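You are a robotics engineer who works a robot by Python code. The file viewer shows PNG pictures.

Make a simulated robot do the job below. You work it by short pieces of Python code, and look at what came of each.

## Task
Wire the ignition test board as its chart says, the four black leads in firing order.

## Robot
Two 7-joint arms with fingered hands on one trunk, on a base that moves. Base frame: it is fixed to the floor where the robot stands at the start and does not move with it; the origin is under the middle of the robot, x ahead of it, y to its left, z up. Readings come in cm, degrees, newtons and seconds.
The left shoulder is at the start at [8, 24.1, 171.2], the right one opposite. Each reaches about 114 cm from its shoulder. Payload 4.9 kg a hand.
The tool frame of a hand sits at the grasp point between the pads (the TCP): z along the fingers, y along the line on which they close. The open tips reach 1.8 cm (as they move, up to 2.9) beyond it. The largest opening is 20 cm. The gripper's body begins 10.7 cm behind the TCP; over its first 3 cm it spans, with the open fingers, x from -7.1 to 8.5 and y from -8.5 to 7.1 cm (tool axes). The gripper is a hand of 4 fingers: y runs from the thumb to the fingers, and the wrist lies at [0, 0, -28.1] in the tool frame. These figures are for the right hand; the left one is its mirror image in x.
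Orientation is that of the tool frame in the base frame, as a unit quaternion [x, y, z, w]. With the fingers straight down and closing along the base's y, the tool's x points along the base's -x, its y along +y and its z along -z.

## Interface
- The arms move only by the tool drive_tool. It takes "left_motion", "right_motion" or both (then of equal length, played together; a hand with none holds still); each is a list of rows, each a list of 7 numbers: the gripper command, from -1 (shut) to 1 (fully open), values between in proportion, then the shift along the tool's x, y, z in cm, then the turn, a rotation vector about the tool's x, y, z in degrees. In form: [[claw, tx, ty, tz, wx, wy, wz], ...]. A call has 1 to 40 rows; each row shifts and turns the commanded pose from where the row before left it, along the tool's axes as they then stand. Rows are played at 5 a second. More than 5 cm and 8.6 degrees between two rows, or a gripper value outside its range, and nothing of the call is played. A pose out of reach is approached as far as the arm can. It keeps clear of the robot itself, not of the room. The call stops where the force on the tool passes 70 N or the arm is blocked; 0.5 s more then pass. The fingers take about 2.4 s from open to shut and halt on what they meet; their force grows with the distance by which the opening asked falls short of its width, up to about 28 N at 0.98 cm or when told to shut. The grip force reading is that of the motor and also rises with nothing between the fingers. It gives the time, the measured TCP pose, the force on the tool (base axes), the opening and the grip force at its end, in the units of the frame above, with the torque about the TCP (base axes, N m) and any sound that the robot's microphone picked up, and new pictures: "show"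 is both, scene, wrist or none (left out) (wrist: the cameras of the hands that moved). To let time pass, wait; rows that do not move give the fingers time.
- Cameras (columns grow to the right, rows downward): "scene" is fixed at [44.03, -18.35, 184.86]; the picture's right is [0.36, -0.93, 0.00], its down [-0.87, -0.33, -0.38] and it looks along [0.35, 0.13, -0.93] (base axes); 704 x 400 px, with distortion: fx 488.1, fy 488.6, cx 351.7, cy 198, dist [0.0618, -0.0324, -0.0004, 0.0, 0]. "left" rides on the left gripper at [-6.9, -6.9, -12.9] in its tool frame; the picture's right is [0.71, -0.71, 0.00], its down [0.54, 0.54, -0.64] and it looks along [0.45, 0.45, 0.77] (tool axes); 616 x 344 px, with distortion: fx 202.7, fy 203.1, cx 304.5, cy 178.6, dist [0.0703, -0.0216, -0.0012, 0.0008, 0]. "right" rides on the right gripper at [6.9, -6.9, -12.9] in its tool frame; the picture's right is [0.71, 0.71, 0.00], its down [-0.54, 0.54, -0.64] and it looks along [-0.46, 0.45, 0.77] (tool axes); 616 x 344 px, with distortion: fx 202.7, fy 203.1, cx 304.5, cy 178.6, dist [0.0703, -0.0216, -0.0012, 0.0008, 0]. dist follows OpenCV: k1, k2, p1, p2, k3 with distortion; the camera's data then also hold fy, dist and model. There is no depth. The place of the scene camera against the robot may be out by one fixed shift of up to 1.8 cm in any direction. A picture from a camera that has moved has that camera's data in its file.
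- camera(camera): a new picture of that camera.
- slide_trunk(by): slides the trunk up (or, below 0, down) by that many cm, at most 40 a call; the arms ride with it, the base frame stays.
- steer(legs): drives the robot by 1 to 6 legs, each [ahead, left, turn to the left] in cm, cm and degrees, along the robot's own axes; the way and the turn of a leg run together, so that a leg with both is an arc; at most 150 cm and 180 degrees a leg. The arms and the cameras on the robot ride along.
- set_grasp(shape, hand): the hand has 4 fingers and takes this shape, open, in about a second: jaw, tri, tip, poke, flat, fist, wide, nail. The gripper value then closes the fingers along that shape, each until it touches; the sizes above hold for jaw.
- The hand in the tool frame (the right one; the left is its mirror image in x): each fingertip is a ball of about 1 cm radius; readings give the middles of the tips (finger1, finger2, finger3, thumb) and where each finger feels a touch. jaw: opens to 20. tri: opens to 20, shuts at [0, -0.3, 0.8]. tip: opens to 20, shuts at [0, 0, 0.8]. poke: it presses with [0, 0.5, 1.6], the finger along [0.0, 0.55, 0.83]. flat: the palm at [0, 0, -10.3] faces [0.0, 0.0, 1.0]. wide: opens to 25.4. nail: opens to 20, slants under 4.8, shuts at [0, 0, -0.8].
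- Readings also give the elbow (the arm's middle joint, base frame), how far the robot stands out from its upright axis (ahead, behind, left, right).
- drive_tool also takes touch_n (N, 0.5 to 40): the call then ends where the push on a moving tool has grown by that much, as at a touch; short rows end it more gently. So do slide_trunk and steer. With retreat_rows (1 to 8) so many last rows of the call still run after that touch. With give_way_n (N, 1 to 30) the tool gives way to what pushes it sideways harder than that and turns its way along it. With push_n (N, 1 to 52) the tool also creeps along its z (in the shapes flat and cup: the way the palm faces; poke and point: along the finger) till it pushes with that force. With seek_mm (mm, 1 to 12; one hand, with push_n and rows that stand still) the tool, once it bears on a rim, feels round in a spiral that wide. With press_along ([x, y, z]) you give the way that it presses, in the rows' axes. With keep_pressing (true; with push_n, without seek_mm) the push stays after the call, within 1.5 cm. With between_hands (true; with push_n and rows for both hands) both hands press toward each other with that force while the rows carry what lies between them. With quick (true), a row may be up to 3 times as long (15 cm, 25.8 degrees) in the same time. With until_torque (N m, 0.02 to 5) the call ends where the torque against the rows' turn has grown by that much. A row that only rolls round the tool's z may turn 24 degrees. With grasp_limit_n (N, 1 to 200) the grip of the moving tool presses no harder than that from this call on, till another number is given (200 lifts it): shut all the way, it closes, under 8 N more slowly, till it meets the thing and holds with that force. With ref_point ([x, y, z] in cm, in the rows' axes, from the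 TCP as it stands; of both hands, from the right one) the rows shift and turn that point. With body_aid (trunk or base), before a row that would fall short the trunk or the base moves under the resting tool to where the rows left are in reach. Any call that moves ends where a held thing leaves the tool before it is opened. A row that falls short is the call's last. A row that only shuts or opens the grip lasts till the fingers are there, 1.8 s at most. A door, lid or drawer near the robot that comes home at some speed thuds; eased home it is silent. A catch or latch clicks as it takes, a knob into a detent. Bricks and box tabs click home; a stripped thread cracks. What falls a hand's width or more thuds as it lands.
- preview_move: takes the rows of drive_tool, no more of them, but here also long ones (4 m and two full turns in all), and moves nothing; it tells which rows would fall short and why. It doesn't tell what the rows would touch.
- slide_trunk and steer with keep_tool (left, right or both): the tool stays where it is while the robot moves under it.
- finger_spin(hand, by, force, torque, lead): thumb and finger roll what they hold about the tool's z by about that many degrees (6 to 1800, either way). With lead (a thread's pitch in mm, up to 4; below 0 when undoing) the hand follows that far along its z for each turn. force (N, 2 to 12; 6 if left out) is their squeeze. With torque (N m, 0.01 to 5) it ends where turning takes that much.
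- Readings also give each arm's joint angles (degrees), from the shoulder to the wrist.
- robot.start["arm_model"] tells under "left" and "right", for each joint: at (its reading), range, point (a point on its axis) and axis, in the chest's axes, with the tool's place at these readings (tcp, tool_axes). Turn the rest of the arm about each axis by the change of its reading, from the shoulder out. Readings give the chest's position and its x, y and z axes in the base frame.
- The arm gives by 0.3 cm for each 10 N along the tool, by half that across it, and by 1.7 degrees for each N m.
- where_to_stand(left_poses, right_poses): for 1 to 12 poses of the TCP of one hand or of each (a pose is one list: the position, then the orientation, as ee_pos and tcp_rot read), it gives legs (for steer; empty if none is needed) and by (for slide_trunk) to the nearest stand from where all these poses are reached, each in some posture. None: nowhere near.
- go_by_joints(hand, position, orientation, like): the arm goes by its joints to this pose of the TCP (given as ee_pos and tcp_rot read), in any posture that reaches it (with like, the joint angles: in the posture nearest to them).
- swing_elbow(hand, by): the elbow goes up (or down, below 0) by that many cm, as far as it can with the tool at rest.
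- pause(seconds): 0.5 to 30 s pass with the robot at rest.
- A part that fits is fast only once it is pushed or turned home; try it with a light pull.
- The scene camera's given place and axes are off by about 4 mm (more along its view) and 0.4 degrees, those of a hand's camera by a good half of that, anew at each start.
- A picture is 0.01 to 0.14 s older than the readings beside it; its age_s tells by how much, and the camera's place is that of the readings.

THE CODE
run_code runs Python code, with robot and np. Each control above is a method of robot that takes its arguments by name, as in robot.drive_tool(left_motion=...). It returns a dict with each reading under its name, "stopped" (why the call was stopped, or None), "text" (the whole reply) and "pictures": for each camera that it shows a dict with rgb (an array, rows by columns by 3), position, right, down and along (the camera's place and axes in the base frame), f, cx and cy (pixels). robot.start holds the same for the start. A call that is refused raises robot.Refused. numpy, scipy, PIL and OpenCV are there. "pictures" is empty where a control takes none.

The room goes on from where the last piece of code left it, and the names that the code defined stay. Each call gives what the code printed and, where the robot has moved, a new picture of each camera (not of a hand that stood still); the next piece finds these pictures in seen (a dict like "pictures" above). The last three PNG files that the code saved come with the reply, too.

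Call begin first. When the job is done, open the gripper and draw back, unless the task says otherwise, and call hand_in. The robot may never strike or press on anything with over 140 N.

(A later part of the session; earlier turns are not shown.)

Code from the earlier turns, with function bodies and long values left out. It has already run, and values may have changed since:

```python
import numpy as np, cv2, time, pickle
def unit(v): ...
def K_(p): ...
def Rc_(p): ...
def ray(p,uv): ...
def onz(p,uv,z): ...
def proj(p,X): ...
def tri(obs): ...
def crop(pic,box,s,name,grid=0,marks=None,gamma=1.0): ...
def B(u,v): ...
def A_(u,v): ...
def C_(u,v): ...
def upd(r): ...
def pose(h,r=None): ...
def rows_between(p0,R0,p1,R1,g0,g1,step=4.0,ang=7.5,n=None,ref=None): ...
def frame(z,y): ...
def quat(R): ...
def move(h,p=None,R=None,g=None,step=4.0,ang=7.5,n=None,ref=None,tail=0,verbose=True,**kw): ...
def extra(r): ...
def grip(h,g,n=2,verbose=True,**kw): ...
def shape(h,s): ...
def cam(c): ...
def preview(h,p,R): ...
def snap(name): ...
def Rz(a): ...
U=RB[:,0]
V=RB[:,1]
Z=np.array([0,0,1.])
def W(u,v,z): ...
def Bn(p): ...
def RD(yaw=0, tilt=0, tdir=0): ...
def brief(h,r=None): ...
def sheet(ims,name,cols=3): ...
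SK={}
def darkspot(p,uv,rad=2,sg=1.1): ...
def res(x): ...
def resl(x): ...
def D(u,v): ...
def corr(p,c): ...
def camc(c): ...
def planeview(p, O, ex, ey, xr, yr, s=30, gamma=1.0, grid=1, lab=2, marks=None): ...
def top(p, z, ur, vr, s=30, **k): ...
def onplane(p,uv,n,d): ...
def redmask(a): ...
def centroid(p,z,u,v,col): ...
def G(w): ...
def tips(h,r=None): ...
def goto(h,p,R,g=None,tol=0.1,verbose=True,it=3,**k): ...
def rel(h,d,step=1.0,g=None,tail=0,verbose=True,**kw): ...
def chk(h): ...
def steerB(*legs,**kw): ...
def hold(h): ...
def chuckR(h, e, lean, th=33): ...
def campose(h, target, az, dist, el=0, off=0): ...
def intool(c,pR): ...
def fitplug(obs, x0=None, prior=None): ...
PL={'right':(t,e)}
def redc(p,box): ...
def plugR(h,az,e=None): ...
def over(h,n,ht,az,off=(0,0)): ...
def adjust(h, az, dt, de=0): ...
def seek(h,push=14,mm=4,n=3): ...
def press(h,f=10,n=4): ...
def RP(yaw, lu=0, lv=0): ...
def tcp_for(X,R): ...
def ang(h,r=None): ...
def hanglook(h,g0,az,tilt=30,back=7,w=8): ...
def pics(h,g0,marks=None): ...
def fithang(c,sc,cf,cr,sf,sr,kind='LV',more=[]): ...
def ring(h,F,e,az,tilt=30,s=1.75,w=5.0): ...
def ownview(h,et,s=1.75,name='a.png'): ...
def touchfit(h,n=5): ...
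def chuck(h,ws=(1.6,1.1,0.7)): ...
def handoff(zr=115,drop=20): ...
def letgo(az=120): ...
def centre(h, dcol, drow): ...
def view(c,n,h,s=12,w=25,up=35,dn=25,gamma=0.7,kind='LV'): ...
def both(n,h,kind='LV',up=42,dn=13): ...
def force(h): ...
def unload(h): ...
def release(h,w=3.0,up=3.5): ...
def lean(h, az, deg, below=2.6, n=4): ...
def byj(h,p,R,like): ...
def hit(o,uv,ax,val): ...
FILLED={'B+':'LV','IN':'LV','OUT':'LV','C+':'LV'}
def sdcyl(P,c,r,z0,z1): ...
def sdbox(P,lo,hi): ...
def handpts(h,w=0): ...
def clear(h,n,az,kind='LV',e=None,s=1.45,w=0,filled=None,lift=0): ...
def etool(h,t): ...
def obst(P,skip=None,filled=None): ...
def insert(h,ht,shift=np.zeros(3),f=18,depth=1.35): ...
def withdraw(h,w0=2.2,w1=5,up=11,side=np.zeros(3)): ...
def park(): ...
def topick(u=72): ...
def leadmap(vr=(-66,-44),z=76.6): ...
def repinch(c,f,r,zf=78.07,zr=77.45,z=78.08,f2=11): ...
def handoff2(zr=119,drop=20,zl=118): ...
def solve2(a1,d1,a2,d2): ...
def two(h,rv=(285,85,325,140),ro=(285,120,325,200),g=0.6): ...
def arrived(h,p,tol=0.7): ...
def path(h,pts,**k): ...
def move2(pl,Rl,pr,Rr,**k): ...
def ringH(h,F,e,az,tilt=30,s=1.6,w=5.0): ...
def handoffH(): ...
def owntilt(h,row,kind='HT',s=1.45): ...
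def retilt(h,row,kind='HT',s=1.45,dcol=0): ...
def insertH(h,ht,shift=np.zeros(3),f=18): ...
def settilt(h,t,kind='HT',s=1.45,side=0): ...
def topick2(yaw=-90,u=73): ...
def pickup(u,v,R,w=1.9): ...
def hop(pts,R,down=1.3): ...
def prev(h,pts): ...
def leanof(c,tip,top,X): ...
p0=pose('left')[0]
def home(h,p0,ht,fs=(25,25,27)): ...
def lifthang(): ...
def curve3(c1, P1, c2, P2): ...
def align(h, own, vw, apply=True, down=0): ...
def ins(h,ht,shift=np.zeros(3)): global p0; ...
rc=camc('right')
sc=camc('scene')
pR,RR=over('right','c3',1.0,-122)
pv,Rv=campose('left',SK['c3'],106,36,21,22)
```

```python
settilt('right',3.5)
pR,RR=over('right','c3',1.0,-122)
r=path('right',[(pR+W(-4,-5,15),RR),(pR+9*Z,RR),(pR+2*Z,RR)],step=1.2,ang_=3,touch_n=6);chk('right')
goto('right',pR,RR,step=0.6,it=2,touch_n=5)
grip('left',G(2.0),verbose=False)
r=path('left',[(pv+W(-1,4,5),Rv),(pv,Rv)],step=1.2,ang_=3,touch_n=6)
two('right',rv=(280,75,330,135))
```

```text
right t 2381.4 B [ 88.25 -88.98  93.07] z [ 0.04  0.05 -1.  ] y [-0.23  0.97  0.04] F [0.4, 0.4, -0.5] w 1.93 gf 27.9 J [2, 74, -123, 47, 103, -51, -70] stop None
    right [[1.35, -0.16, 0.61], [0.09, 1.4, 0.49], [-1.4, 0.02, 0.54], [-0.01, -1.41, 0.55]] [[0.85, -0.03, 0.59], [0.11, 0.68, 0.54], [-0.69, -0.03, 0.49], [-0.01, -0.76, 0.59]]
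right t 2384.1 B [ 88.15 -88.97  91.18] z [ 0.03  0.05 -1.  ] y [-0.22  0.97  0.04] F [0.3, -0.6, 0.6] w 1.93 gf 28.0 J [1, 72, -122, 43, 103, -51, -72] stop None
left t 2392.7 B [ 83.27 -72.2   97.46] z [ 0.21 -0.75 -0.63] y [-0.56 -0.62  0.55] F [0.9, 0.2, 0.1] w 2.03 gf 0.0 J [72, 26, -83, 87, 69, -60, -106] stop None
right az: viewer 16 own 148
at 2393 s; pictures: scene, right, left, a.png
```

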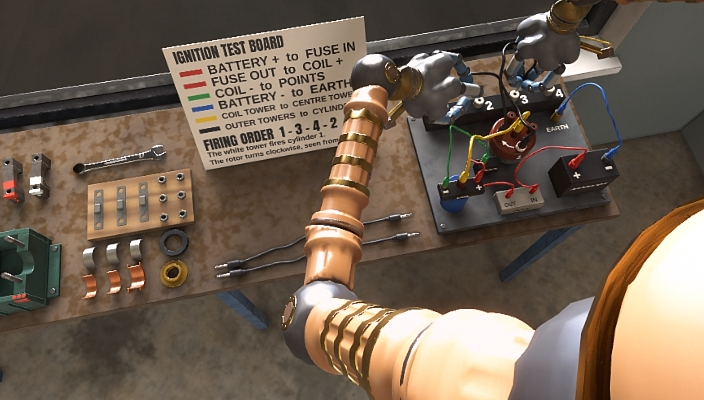

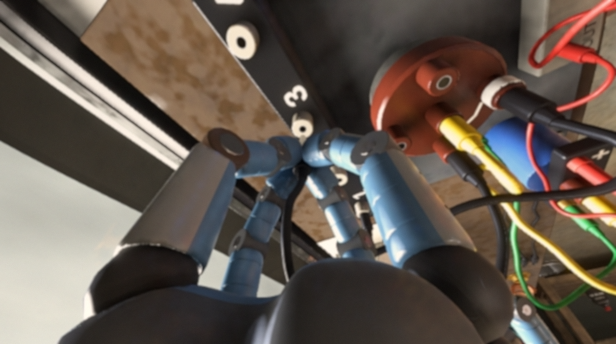

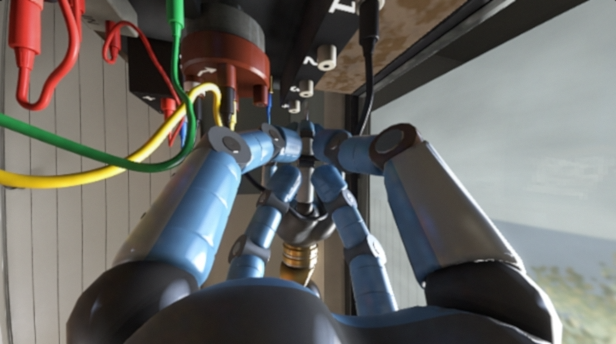

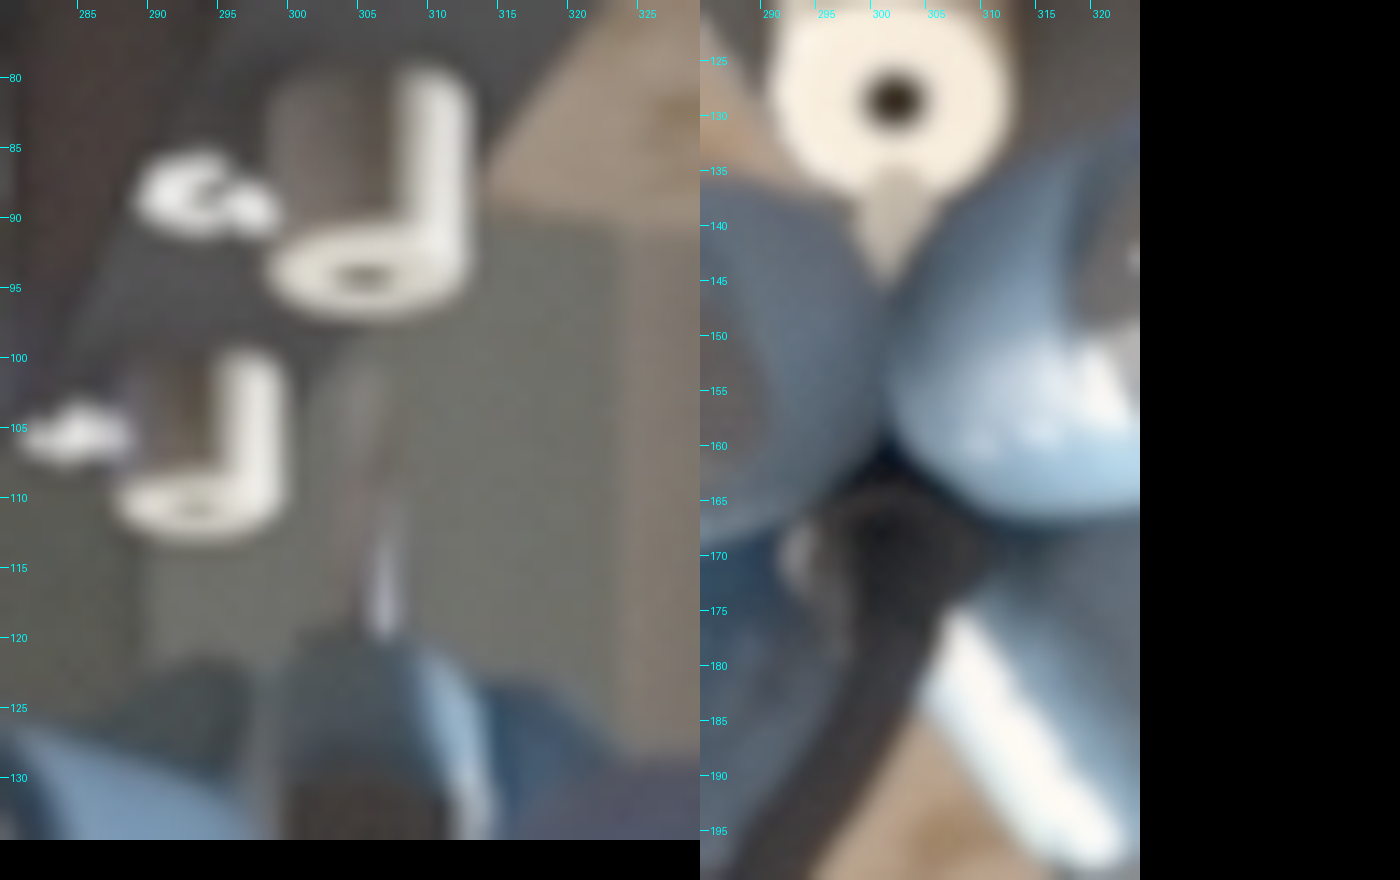

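```python
L,T,ht=align('right',((302.3,128.6),(302.4,137),(301.4,171)),((305.5,94.2),(306.1,100.8),(305.6,119)),down=0.4)
two('right',rv=(285,80,325,130),g=0.8)
```

```text
hole [ 88.24 -88.82  84.8 ] [0.05 0.05]
[(146, -0.6, 0.04), (16, -1.3, 0.13)]
lean [-0.73 -2.16  0.  ] axis off at hole [0.08 0.19 0.  ] ht 1.03
right t 2394.4 B [ 88.15 -88.87  91.24] z [ 0.02  0.02 -1.  ] y [-0.22  0.98  0.01] F [0.9, -0.5, 0.1] w 1.88 gf 27.9 J [-1, 71, -122, 41, 103, -53, -71] stop None
    right [[1.37, -0.1, 0.58], [0.09, 1.4, 0.49], [-1.4, 0.02, 0.54], [-0.01, -1.41, 0.55]] [[0.79, 0.01, 0.57], [0.07, 0.7, 0.47], [-0.72, -0.09, 0.55], [0.0, -0.85, 0.53]]
right az: viewer 16 own 148
at 2396 s; pictures: scene, right, a.png
```

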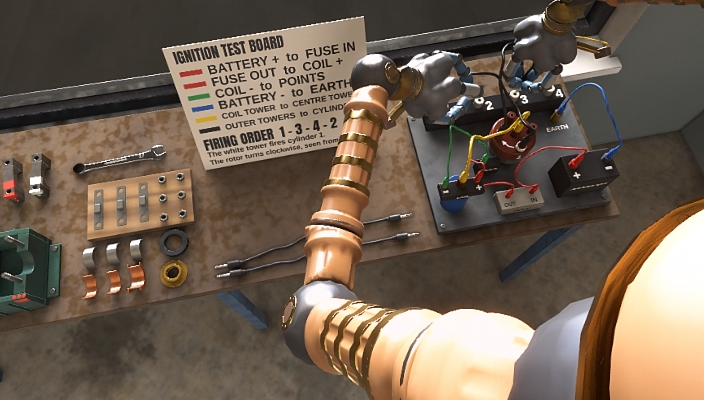

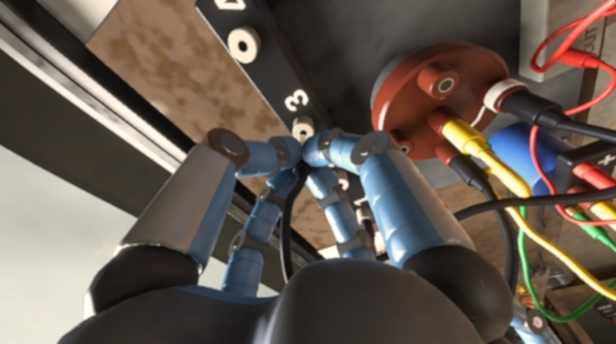

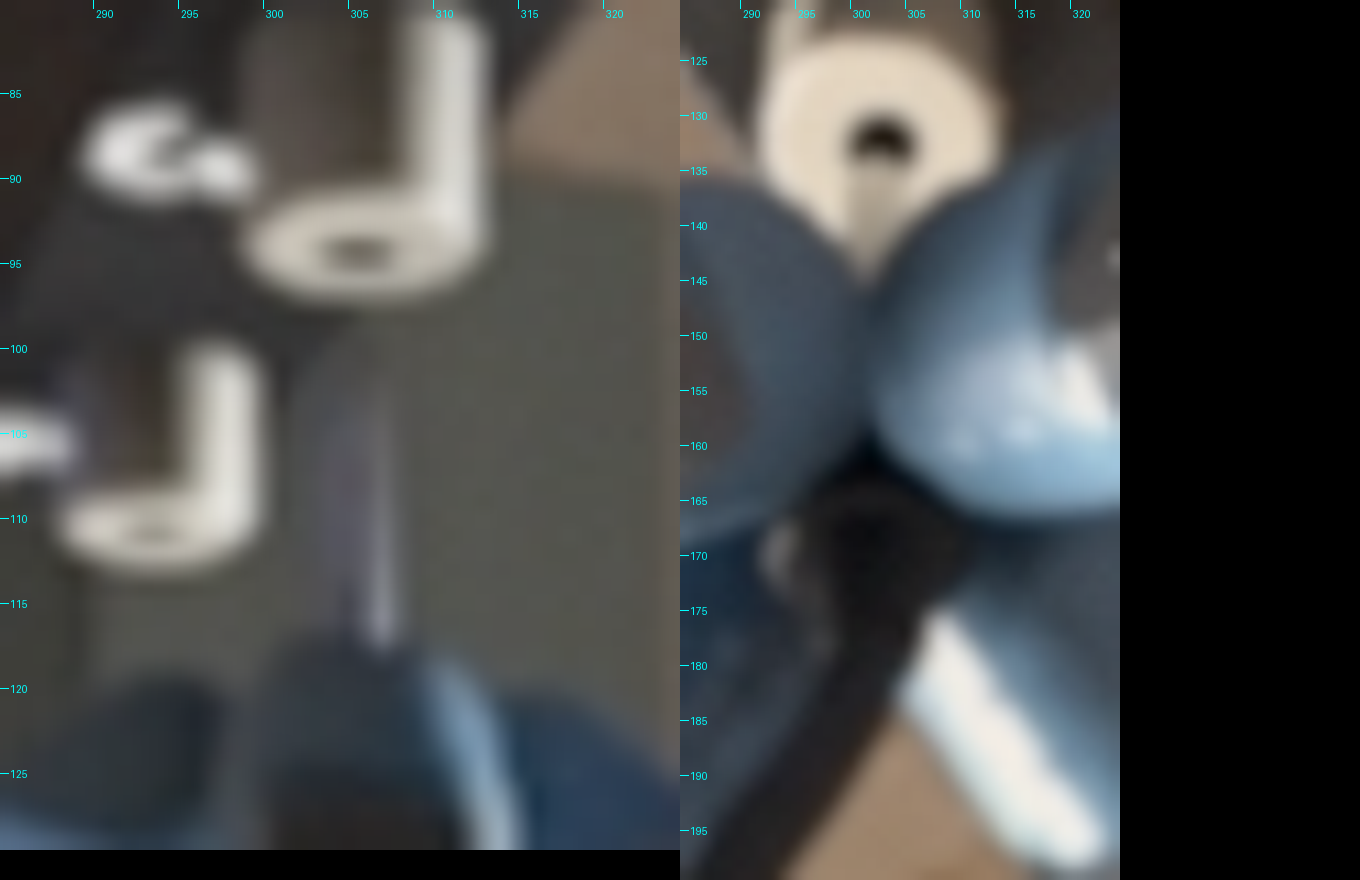

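```python
r=ins('right',0.6)
chk('right')
two('right',rv=(285,80,325,130),g=0.8)
```

```text
touch at depth 1.34 True
right t 2402.1 B [ 88.27 -88.93  88.24] z [ 0.02  0.01 -1.  ] y [-0.22  0.98  0.01] F [-2.7, -1.7, 9.0] w 1.9 gf 27.9 J [-4, 67, -119, 31, 103, -53, -77] stop None
   went [ 0.05 -0.05 -0.54] [[0.84, 0.04, 0.58], [0.02, 0.72, 0.51], [-0.64, -0.12, 0.52], [0.07, -0.65, 0.49]]
depth 1.88
right t 2405.8 B [ 88.26 -88.97  88.03] z [ 0.02  0.01 -1.  ] y [-0.22  0.98  0.01] F [-4.1, -1.1, 17.7] w 1.94 gf 28.7 J [-5, 66, -119, 29, 103, -53, -78] stop None
   went [ 0.02 -0.   -0.21] [[0.88, 0.09, 0.63], [0.09, 0.69, 0.51], [-0.73, -0.05, 0.46], [0.04, -0.62, 0.56]]
depth 2.09
right t 2409.6 B [ 88.37 -88.96  86.82] z [ 0.02  0.01 -1.  ] y [-0.22  0.98  0.01] F [-7.0, -2.6, 24.4] w 1.91 gf 28.4 J [-7, 64, -116, 24, 104, -54, -81] stop None
   >> heard: snap
   went [ 0.21 -0.01 -1.03] [[0.82, 0.0, 0.6], [0.06, 0.67, 0.58], [-0.73, -0.12, 0.47], [-0.07, -0.76, 0.57]]
depth 3.3
    right [[1.4, 0.07, 0.52], [0.09, 1.4, 0.49], [-1.3, 0.01, 0.47], [-0.01, -1.41, 0.55]] [[0.82, 0.0, 0.6], [0.06, 0.67, 0.58], [-0.73, -0.12, 0.47], [-0.07, -0.76, 0.57]]
right az: viewer 16 own 148
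at 2410 s; pictures: scene, right, a.png
```

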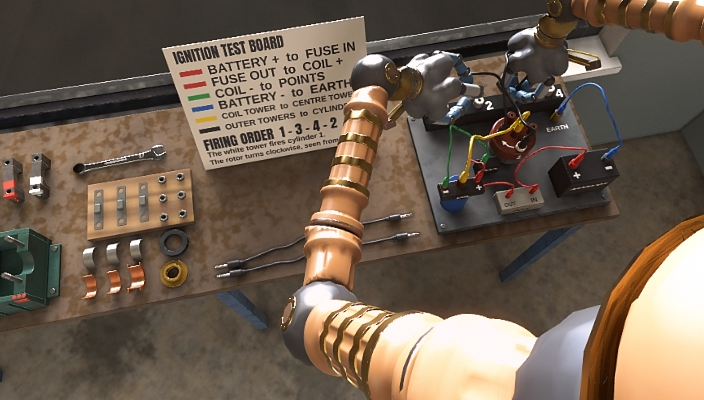

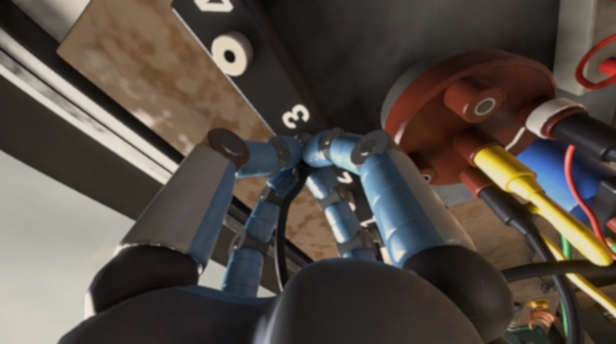

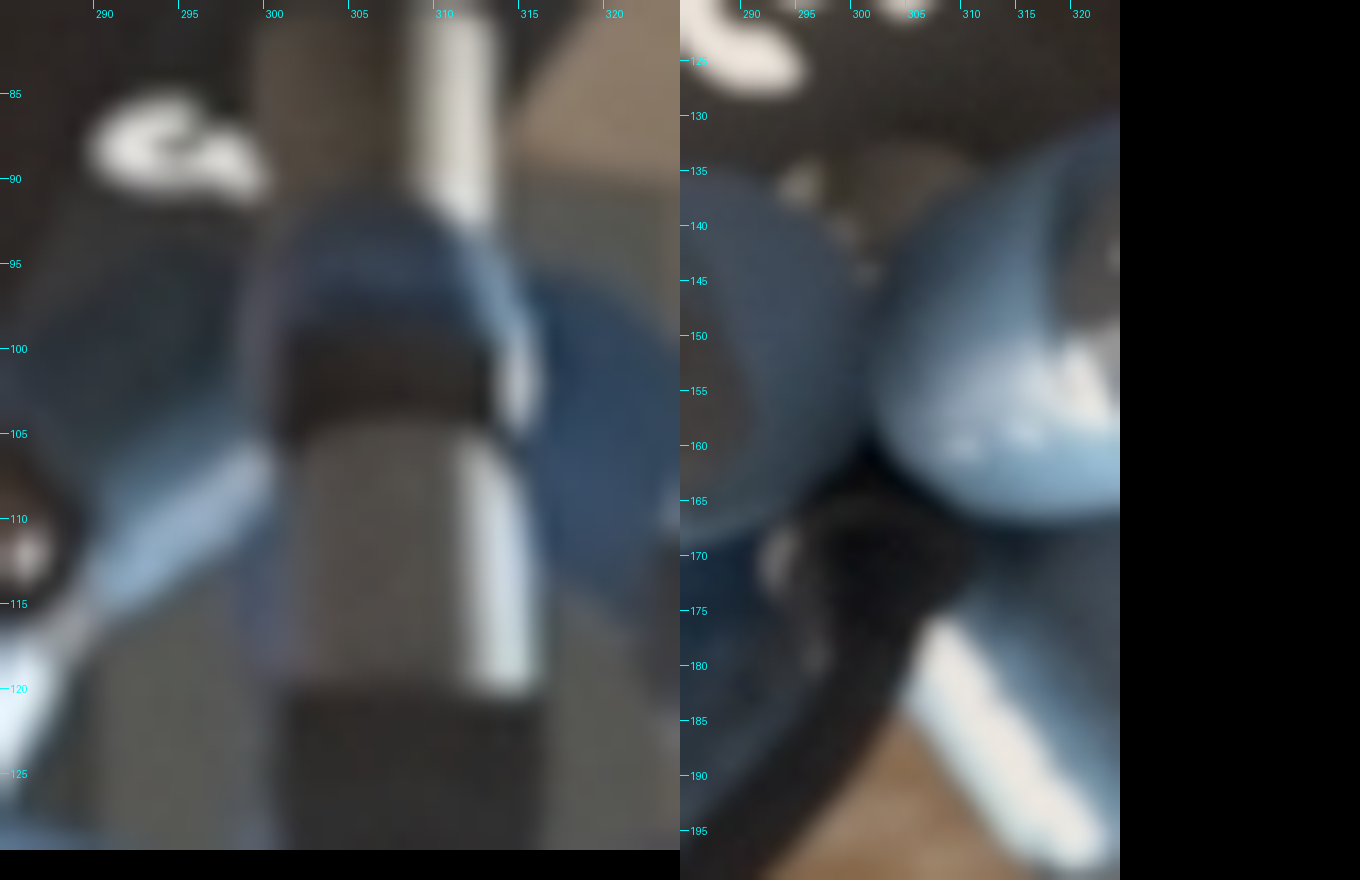

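```python
FILLED['c3']='HT'
def withdraw2(h,turn,w0=2.6,w1=5.5,up=15,side=np.zeros(3)):
    unload(h);grip(h,G(w0),n=3,verbose=False)
    r=rel(h,Z*2.5,0.5,tail=1,verbose=False)
    grip(h,G(w1),n=2,verbose=False)
    p,R=pose(h)
    r=path(h,[(p+W(0,0,2.0),Rz(turn)@R)],step=1,ang_=4,touch_n=6)
    r=rel(h,Z*up+side,0.5,tail=1,touch_n=5,verbose=False);brief(h);extra(r);return r
r=withdraw2('right',45,side=W(-1,-3,0))
lc=camc('left');sc=camc('scene')
sheet([crop(lc,(180,0,420,190),4,None),crop(sc,(400,20,620,210),4,None)],'a.png',2)
```

```text
force [ 0.3  4.5 -0.5]
right t 2422.9 B [ 87.65 -89.21  91.5 ] z [ 0.01  0.03 -1.  ] y [-0.85  0.53  0.01] F [-0.2, 0.2, 0.2] w 5.5 gf 0.0 J [0, 70, -118, 42, 98, -55, -116] stop None
right t 2430.3 B [ 86.72 -92.37 106.63] z [ 0.01  0.03 -1.  ] y [-0.85  0.53  0.01] F [-0.2, 0.8, -0.7] w 5.5 gf 0.0 J [12, 86, -118, 68, 99, -60, -106] stop None
at 2430 s; pictures: scene, right, a.png
```

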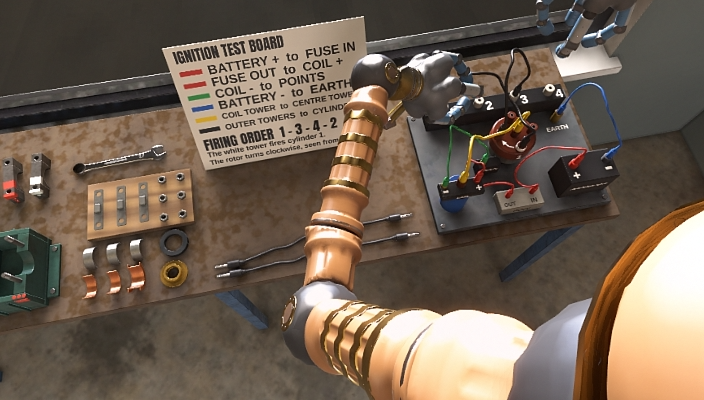

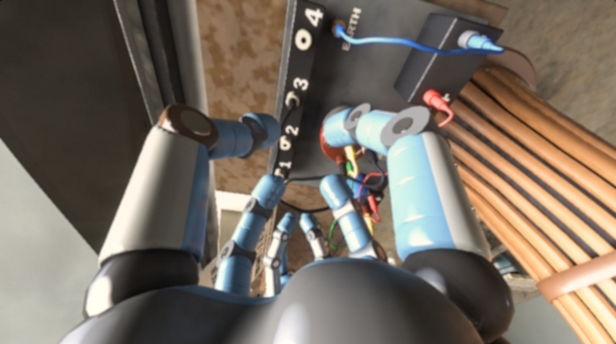

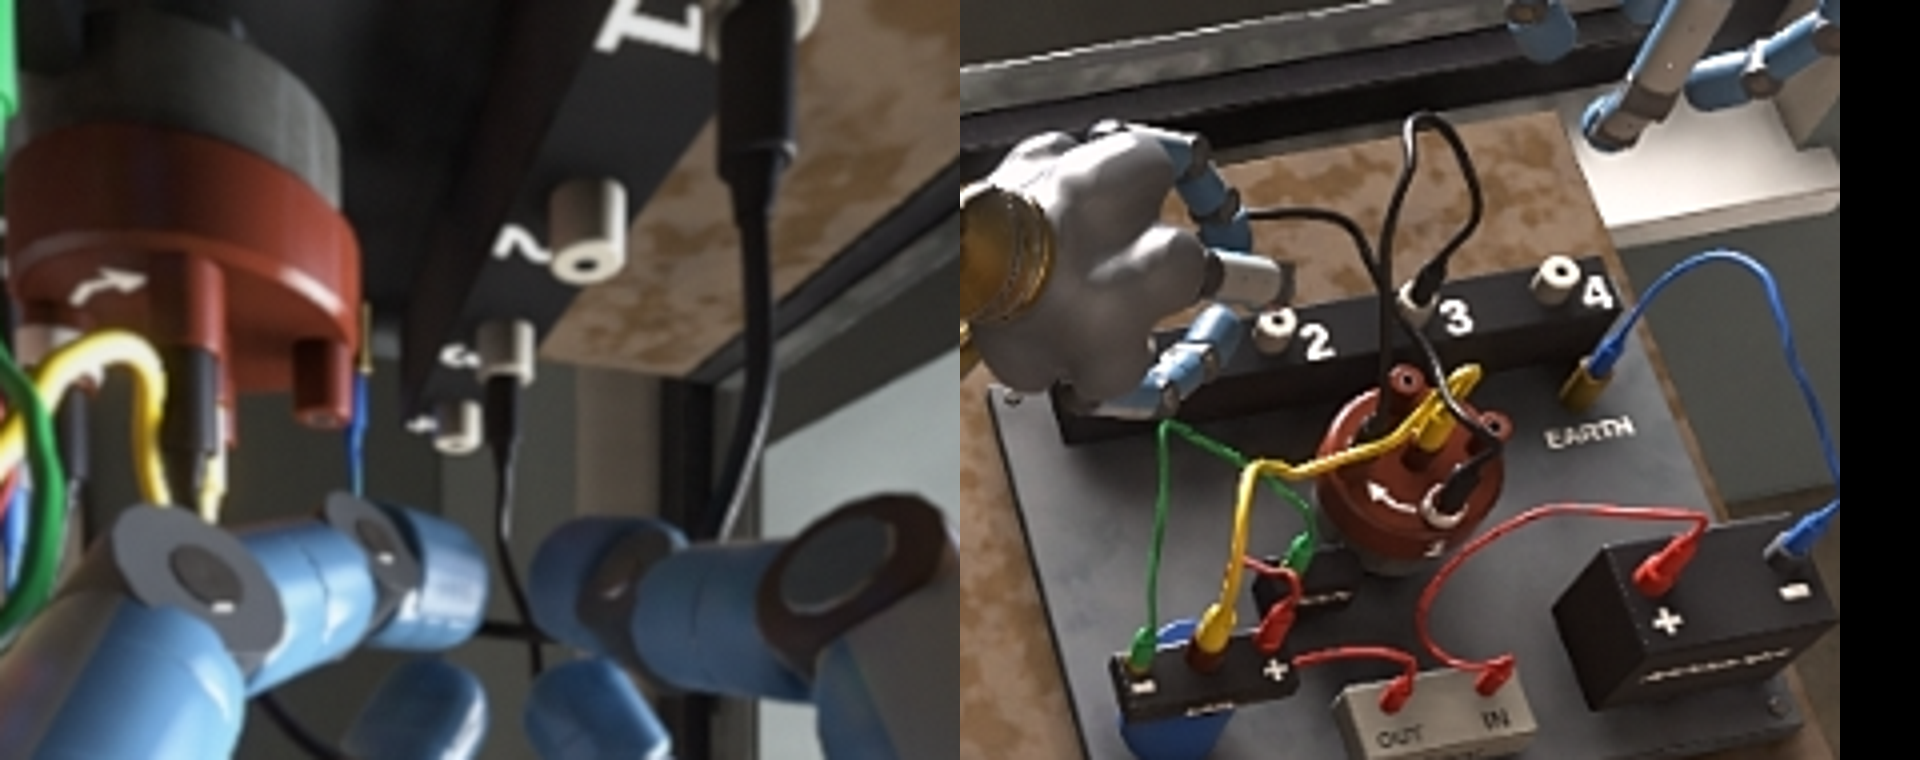

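```python
r=rel('right',W(-2,-6,6),1.5,verbose=False)
park()
p,R=pose('left')
r=path('left',[(p+W(-1.5,6,3),R),(p+W(-6,16,8),chuckR('left',Z,Rz(100)@U,30))],step=1.2,ang_=4,touch_n=6)
RJ=chuckR('left',Z,V,2)
r=path('left',[(W(69,-50,101),RJ),(W(66,-53,90),RJ)],step=2,ang_=4,touch_n=6)
grip('left',G(3.2),verbose=False)
c=leadmap(z=76.7)
```

```text
right t 2434.8 B [ 61.91 -92.12 111.91] z [ 0.17  0.47 -0.87] y [-0.46  0.81  0.35] F [0.5, -0.3, 0.1] w 5.05 gf 0.1 J [49, 89, -122, 122, 75, -34, -52] stop None
left t 2442.8 B [ 77.29 -56.06 105.5 ] z [ 0.08 -0.5  -0.86] y [-0.59 -0.72  0.36] F [0.0, -0.1, 0.2] w 2.03 gf 0.1 J [85, 38, -88, 106, 64, -84, -96] stop None
left t 2453.1 B [ 65.91 -52.87  89.79] z [-0.   -0.03 -1.  ] y [-0.7  -0.71  0.02] F [-0.7, -0.3, -0.4] w 2.03 gf 0.1 J [88, 42, -116, 107, 38, -85, -89] stop None
at 2454 s; pictures: scene, right, left, a.png
```

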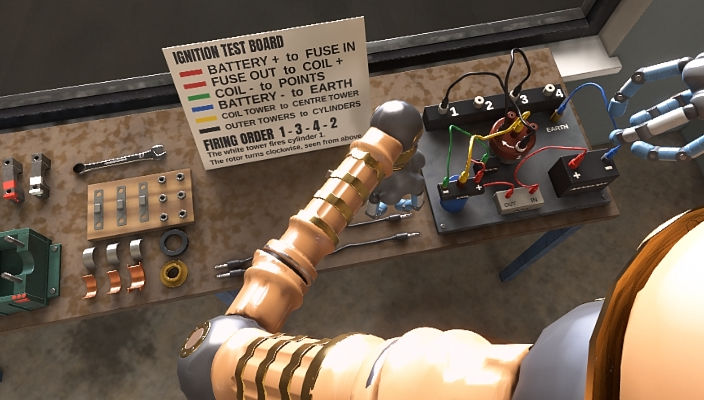

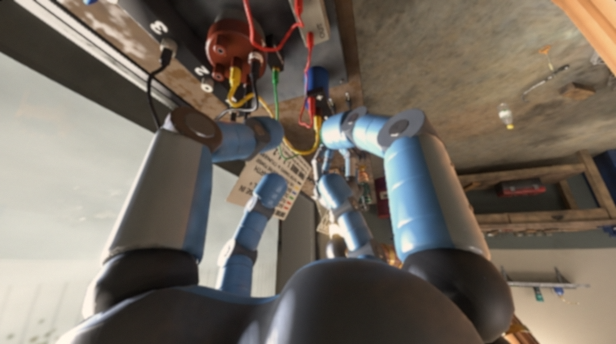

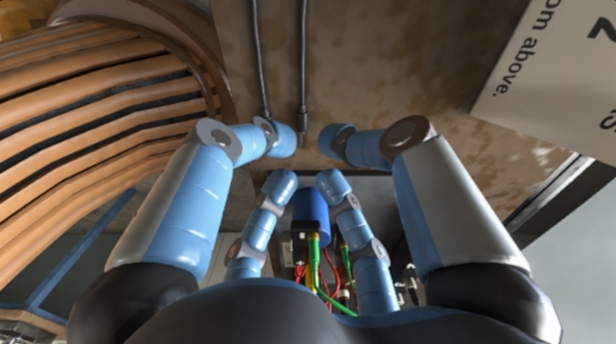

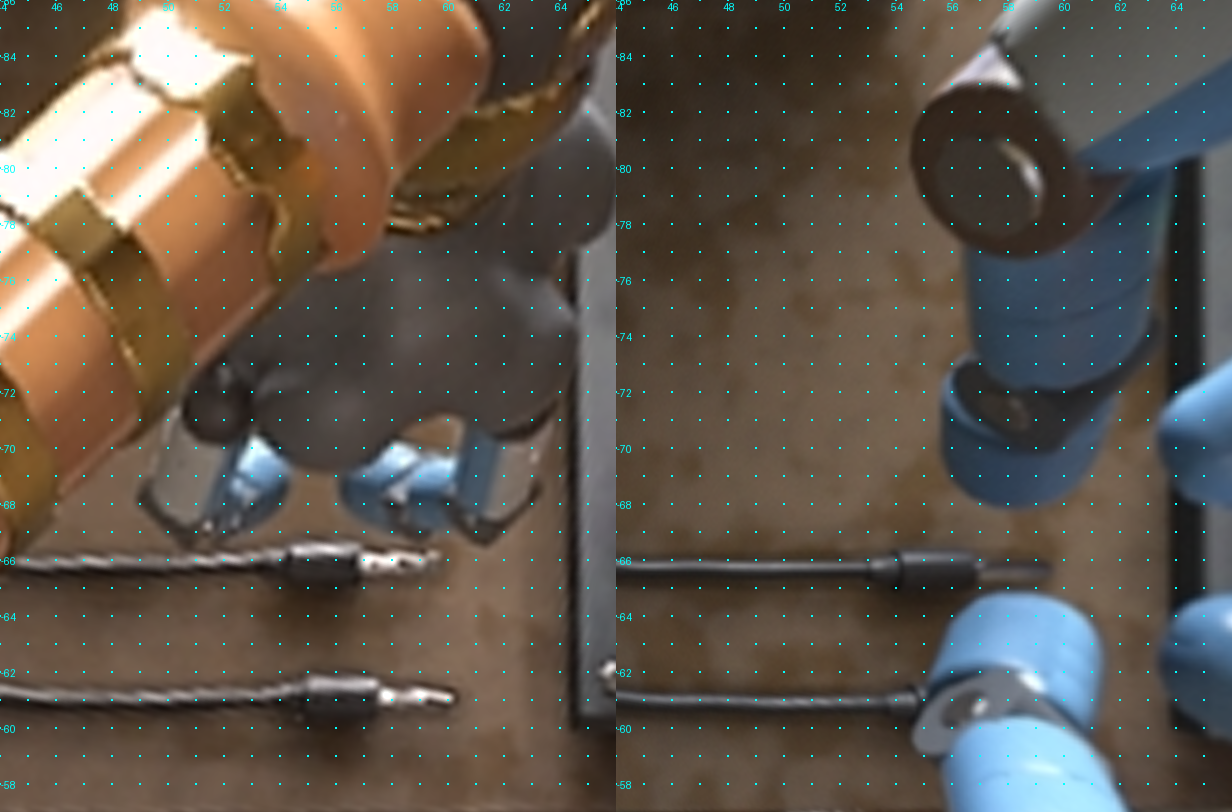

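```python
RJ=chuckR('left',Z,V,0.01)
goto('left',W(65.7,-55.5,80),RJ,step=1.2,it=2)
r=rel('left',-2.6*Z,0.15,touch_n=3);extra(r)
rel('left',0.15*Z,0.15,tail=1,verbose=False)
r=rel('left',W(10,0.8,0),0.4,tail=2,touch_n=5);extra(r)
r=upd(robot.pause(seconds=2))
rel('left',W(-0.4,0,0.1),0.3,tail=1,verbose=False)
rel('left',W(0,2,10),0.8,tail=1,verbose=False)
c=leadmap(z=76.7)
```

```text
left t 2457.6 B [ 65.77 -55.43  80.23] z [ 0.    0.01 -1.  ] y [-0.7  -0.71 -0.01] F [0.8, 0.1, 1.0] w 3.21 gf 0.0 J [83, 36, -118, 93, 31, -76, -90] stop None
left t 2461.6 B [ 65.65 -55.39  78.  ] z [ 0.    0.01 -1.  ] y [-0.7  -0.71 -0.01] F [-1.2, -0.8, -0.1] w 3.26 gf 0.0 J [82, 35, -118, 90, 31, -74, -90] stop stopped in row 17 (left hand): the force on the tool changed by as much as was asked; the commanded pose now lies on the row's line, as far along as the tool got
    [[-2.49, 0.03, 0.84], [-0.02, 2.57, 0.83], [2.46, -0.03, 0.79], [0.02, -2.66, 0.81]] None
   >> stopped in row 17 (left hand): the force on the tool changed by as much as was asked; the commanded pose now lies on the row's line, as far along as the tool got
left t 2463.8 B [ 67.   -55.39  78.36] z [-0.    0.01 -1.  ] y [-0.7  -0.71 -0.  ] F [-1.4, -1.1, 3.7] w 3.28 gf 0.1 J [80, 35, -116, 89, 32, -74, -91] stop stopped in row 5 (left hand): the force on the tool changed by as much as was asked; the commanded pose now lies on the row's line, as far along as the tool got
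    [[-2.6, 0.03, 0.78], [-0.02, 2.57, 0.83], [2.46, -0.03, 0.79], [0.02, -2.66, 0.81]] [[-1.87, 0.01, 1.25], [-0.12, 1.91, 1.06], None, None]
   >> stopped in row 5 (left hand): the force on the tool changed by as much as was asked; the commanded pose now lies on the row's line, as far along as the tool got
at 2470 s; pictures: scene, left, a.png
```

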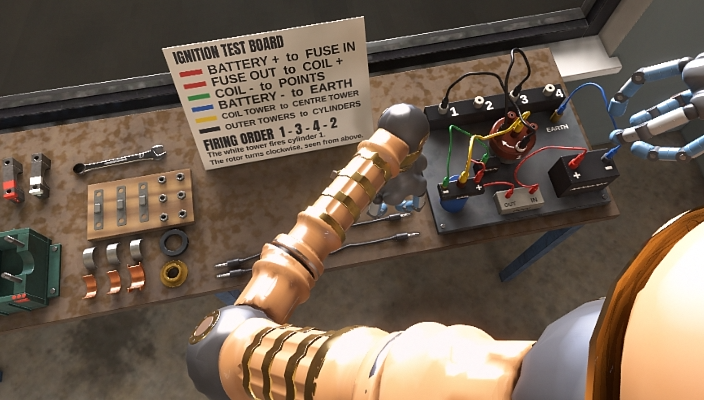

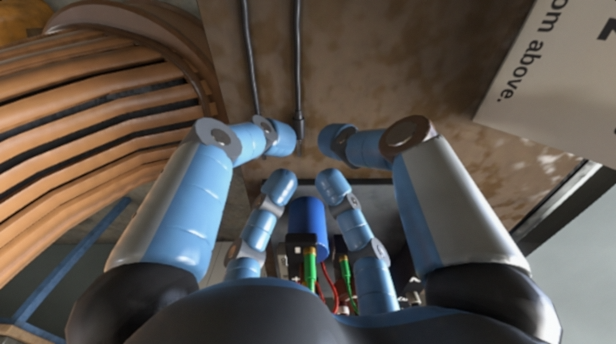

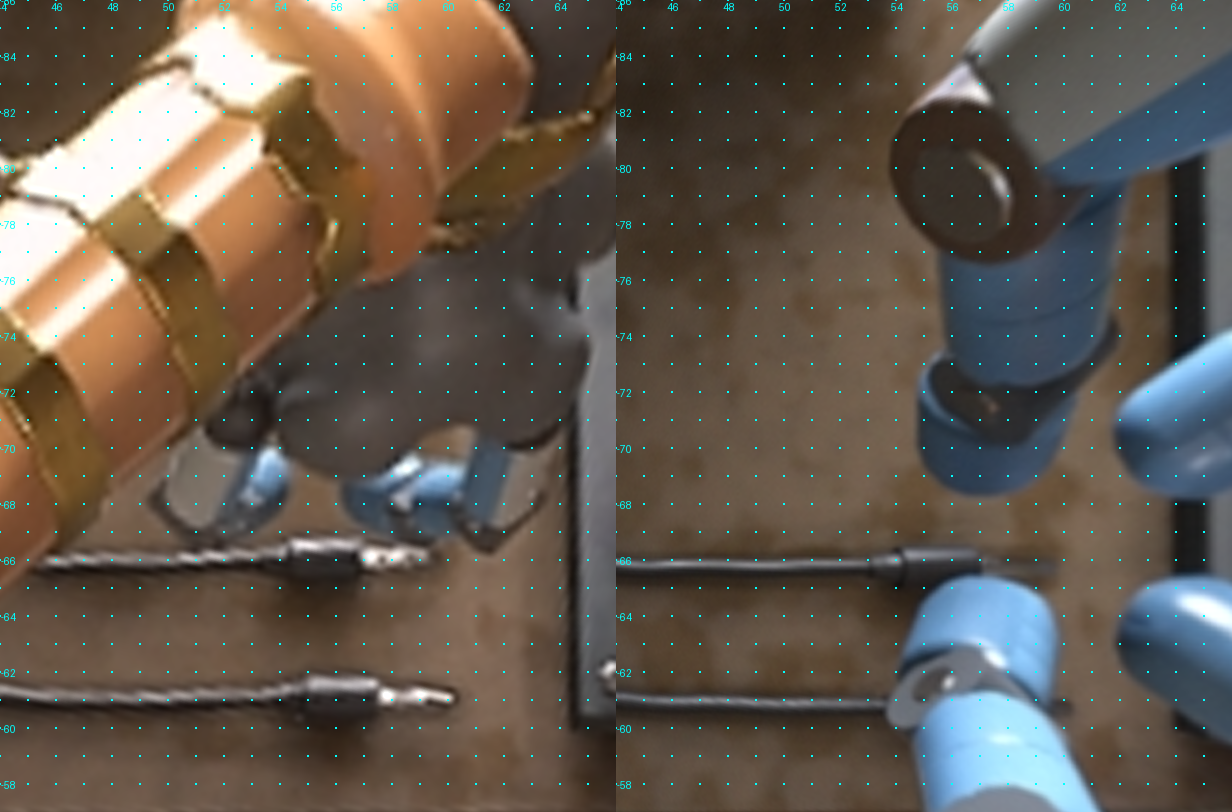

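```python
goto('left',W(65.8,-55.5,80),RJ,step=1.2,it=2)
goto('left',W(65.8,-55.5,78.3),RJ,step=0.4,it=2)
r=rel('left',-0.8*Z,0.08,touch_n=3);extra(r)
r=grip('left',-1,n=4,grasp_limit_n=7)
r=rel('left',1.2*Z,0.3,tail=1);extra(r)
c=camc('left');crop(c,(255,115,355,205),9,'a.png',gamma=0.6,grid=5)
```

```text
left t 2472.6 B [ 65.82 -55.46  80.03] z [ 0. -0. -1.] y [-0.71 -0.71  0.  ] F [-0.6, 0.5, 0.1] w 3.23 gf 0.1 J [83, 36, -118, 93, 32, -76, -90] stop None
left t 2475.7 B [ 65.88 -55.65  78.24] z [ 0.    0.01 -1.  ] y [-0.71 -0.71 -0.01] F [0.8, -1.0, 0.6] w 3.23 gf 0.1 J [82, 35, -118, 90, 31, -74, -90] stop None
left t 2477.5 B [ 65.85 -55.68  77.76] z [ 0.    0.01 -1.  ] y [-0.71 -0.71 -0.01] F [-0.9, 0.0, -0.6] w 3.27 gf 0.1 J [81, 35, -118, 90, 31, -74, -90] stop stopped in row 6 (left hand): the force on the tool changed by as much as was asked; the commanded pose now lies on the row's line, as far along as the tool got
    [[-2.6, -0.02, 0.86], [0.07, 2.6, 0.8], [2.46, -0.03, 0.79], [0.02, -2.66, 0.81]] None
   >> stopped in row 6 (left hand): the force on the tool changed by as much as was asked; the commanded pose now lies on the row's line, as far along as the tool got
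left w 2.14 gf 5.2 [[-1.94, 0.05, 0.83], [0.07, 1.85, 0.75], [1.93, 0.03, 0.85], [0.02, -1.96, 0.8]] [('left_touch', [[-1.5, -0.37, 0.94], [0.22, 1.2, 1.06], [1.16, 0.11, 0.97], [-0.41, -1.52, 1.03]])] [-0.5, 0.0, -0.2] None
left t 2480.2 B [ 65.94 -55.56  79.08] z [ 0.    0.01 -1.  ] y [-0.71 -0.71 -0.01] F [0.6, -0.2, -0.5] w 2.04 gf 5.2 J [82, 36, -118, 92, 32, -75, -89] stop None
    [[-1.94, 0.05, 0.83], [0.07, 1.85, 0.75], [1.93, 0.03, 0.85], [0.02, -1.96, 0.8]] [[-1.53, -0.38, 1.1], [0.23, 1.21, 0.99], [1.16, 0.24, 0.98], [-0.55, -1.5, 1.0]]
at 2480 s; pictures: scene, left, a.png
```

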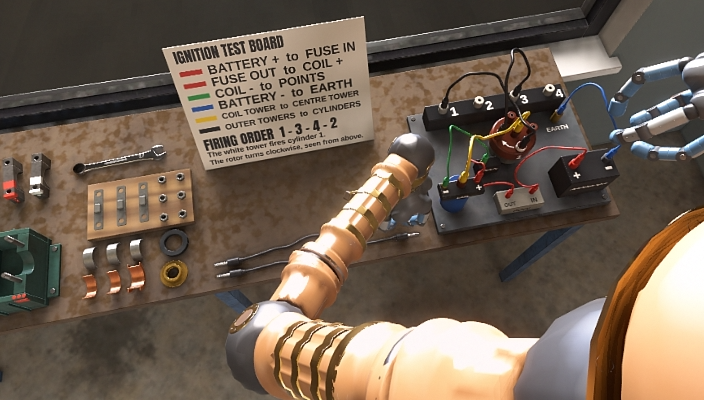

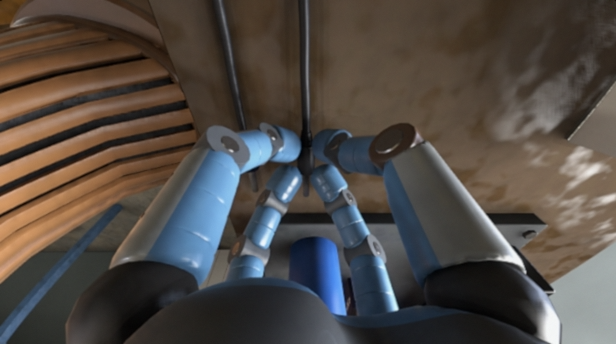

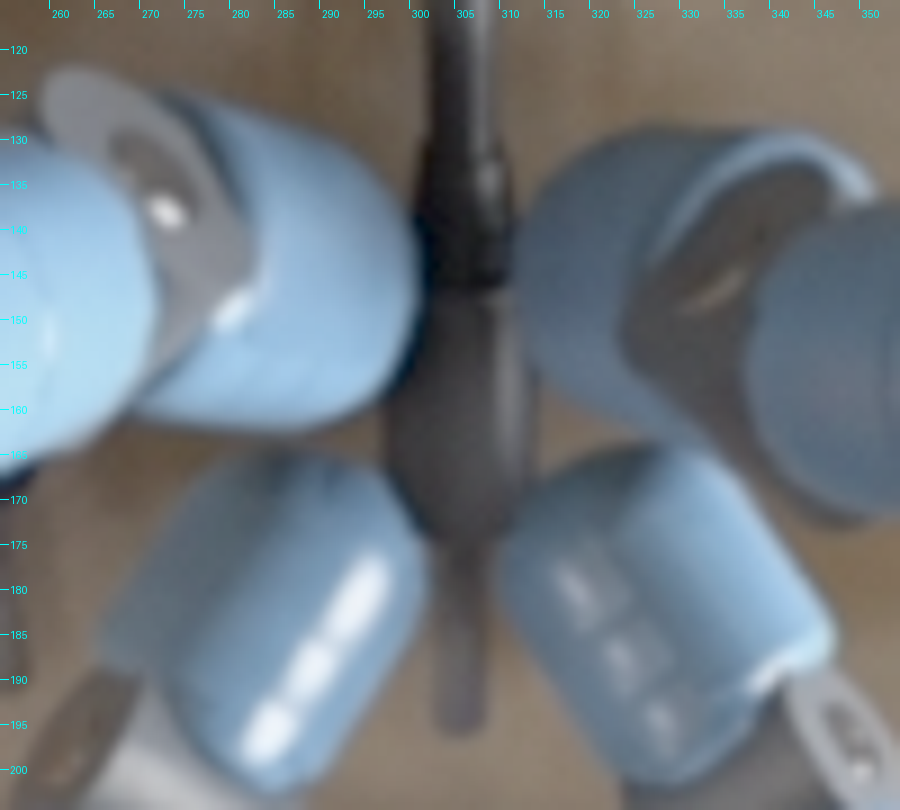

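```python
r=path('left',[(W(66.5,-55,80.6),RJ),(W(80.8,-54.5,80.6),RJ),(W(80.8,-62.7,80.6),RJ)],step=1.0,touch_n=5);chk('left')
r=rel('left',-1.25*Z,0.15,touch_n=3);extra(r)
c=camc('left');crop(c,(255,115,355,205),9,'a.png',gamma=0.6,grid=5)
```

```text
left t 2490.2 B [ 80.66 -62.63  80.45] z [-0. -0. -1.] y [-0.71 -0.71  0.  ] F [0.0, -0.1, -0.1] w 2.06 gf 5.1 J [47, 39, -91, 69, 42, -72, -92] stop None
    left [[-1.94, 0.05, 0.83], [0.05, 1.97, 0.85], [1.93, 0.03, 0.85], [-0.03, -1.93, 0.8]] [[-1.55, -0.36, 0.98], [0.26, 1.24, 1.0], [1.21, 0.26, 1.03], [-0.44, -1.37, 0.95]]
left t 2492.6 B [ 80.83 -62.72  79.67] z [-0.   -0.01 -1.  ] y [-0.71 -0.71  0.01] F [-0.1, 0.7, 0.5] w 2.23 gf 6.5 J [47, 39, -91, 67, 42, -71, -93] stop stopped in row 9 (left hand): the force on the tool changed by as much as was asked; the commanded pose now lies on the row's line, as far along as the tool got
    [[-1.94, 0.05, 0.83], [0.05, 1.97, 0.85], [1.91, -0.01, 0.7], [-0.07, -1.99, 0.72]] [[-1.54, -0.36, 1.04], [0.16, 1.24, 1.08], [1.14, 0.12, 1.01], [-0.58, -1.37, 1.04]]
   >> stopped in row 9 (left hand): the force on the tool changed by as much as was asked; the commanded pose now lies on the row's line, as far along as the tool got
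at 2493 s; pictures: scene, left, a.png
```

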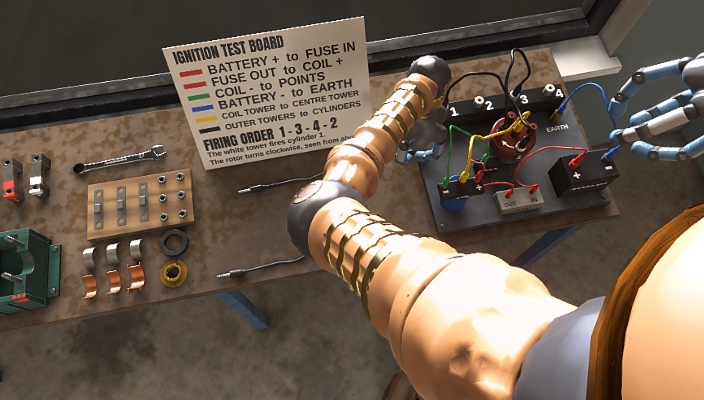

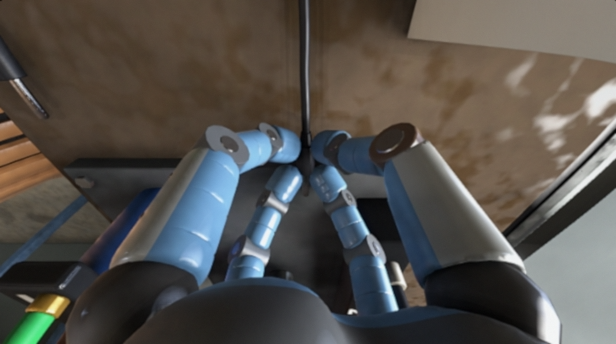

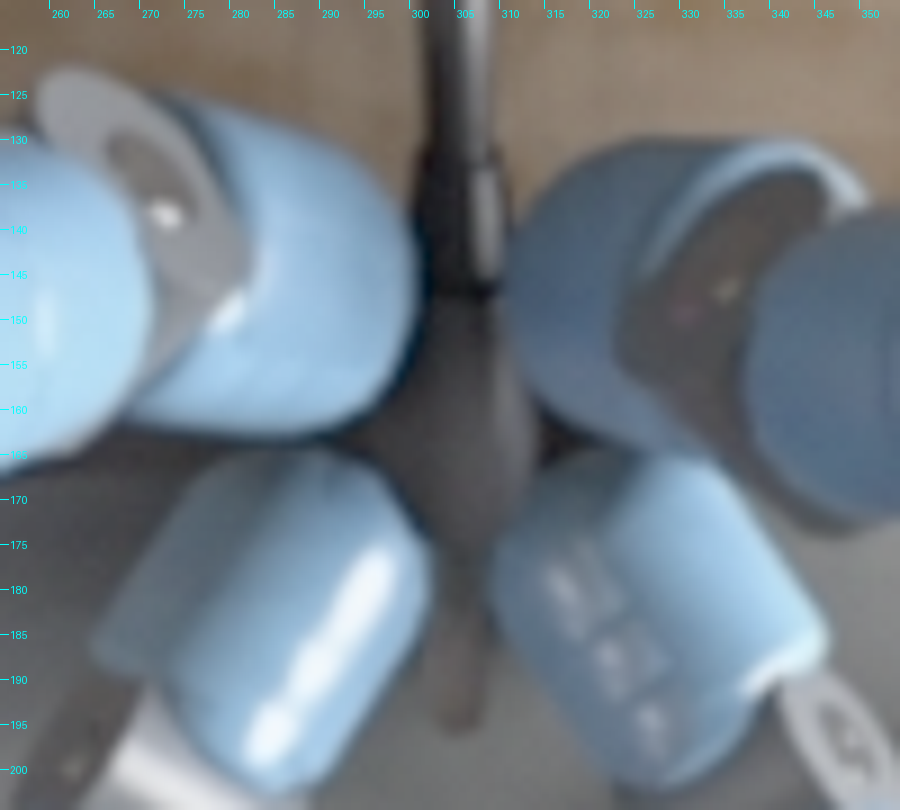

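```python
rel('left',W(0,-0.1,-0.3),0.15,tail=2)
grip('left',G(3.6),n=3,verbose=False)
r=rel('left',W(0,0.5,3.5),0.5,tail=1,verbose=False)
r=path('left',[(W(79,-52,86),RJ),(W(74,-44,97),RJ)],step=1.5,touch_n=6)
topick2(-90,78)
c=leadmap(vr=(-70,-48),z=77.8)
```

```text
left t 2493.7 B [ 80.76 -62.66  79.67] z [ 0.   -0.01 -1.  ] y [-0.71 -0.71  0.01] F [0.2, 0.1, 6.6] w 2.2 gf 6.5 J [46, 39, -91, 67, 42, -71, -93] stop None
    [[-1.94, 0.05, 0.83], [0.03, 1.92, 0.62], [1.77, 0.02, 0.69], [-0.07, -1.99, 0.72]] [[-1.47, -0.36, 1.05], [0.05, 1.39, 1.34], [1.36, 0.25, 1.34], [-0.48, -1.35, 1.01]]
left t 2508.6 B [ 73.94 -43.97  97.19] z [ 0.  0. -1.] y [-0.71 -0.71 -0.  ] F [-0.3, -1.1, 0.0] w 3.66 gf 0.0 J [84, 48, -102, 103, 46, -90, -98] stop None
left t 2512.9 B [ 68.16 -37.95 104.01] z [ 0.07 -0.05 -1.  ] y [1.   0.   0.07] F [0.2, 0.1, 0.6] w 3.66 gf 0.1 J [99, 56, -106, 118, 52, -87, 35] stop None
left t 2519.7 B [ 77.98 -44.07  98.03] z [-0.   -0.06 -1.  ] y [ 1.  0. -0.] F [-0.7, -0.8, -0.2] w 1.74 gf 0.0 J [78, 52, -98, 97, 53, -86, 35] stop None
at 2520 s; pictures: scene, left, a.png
```

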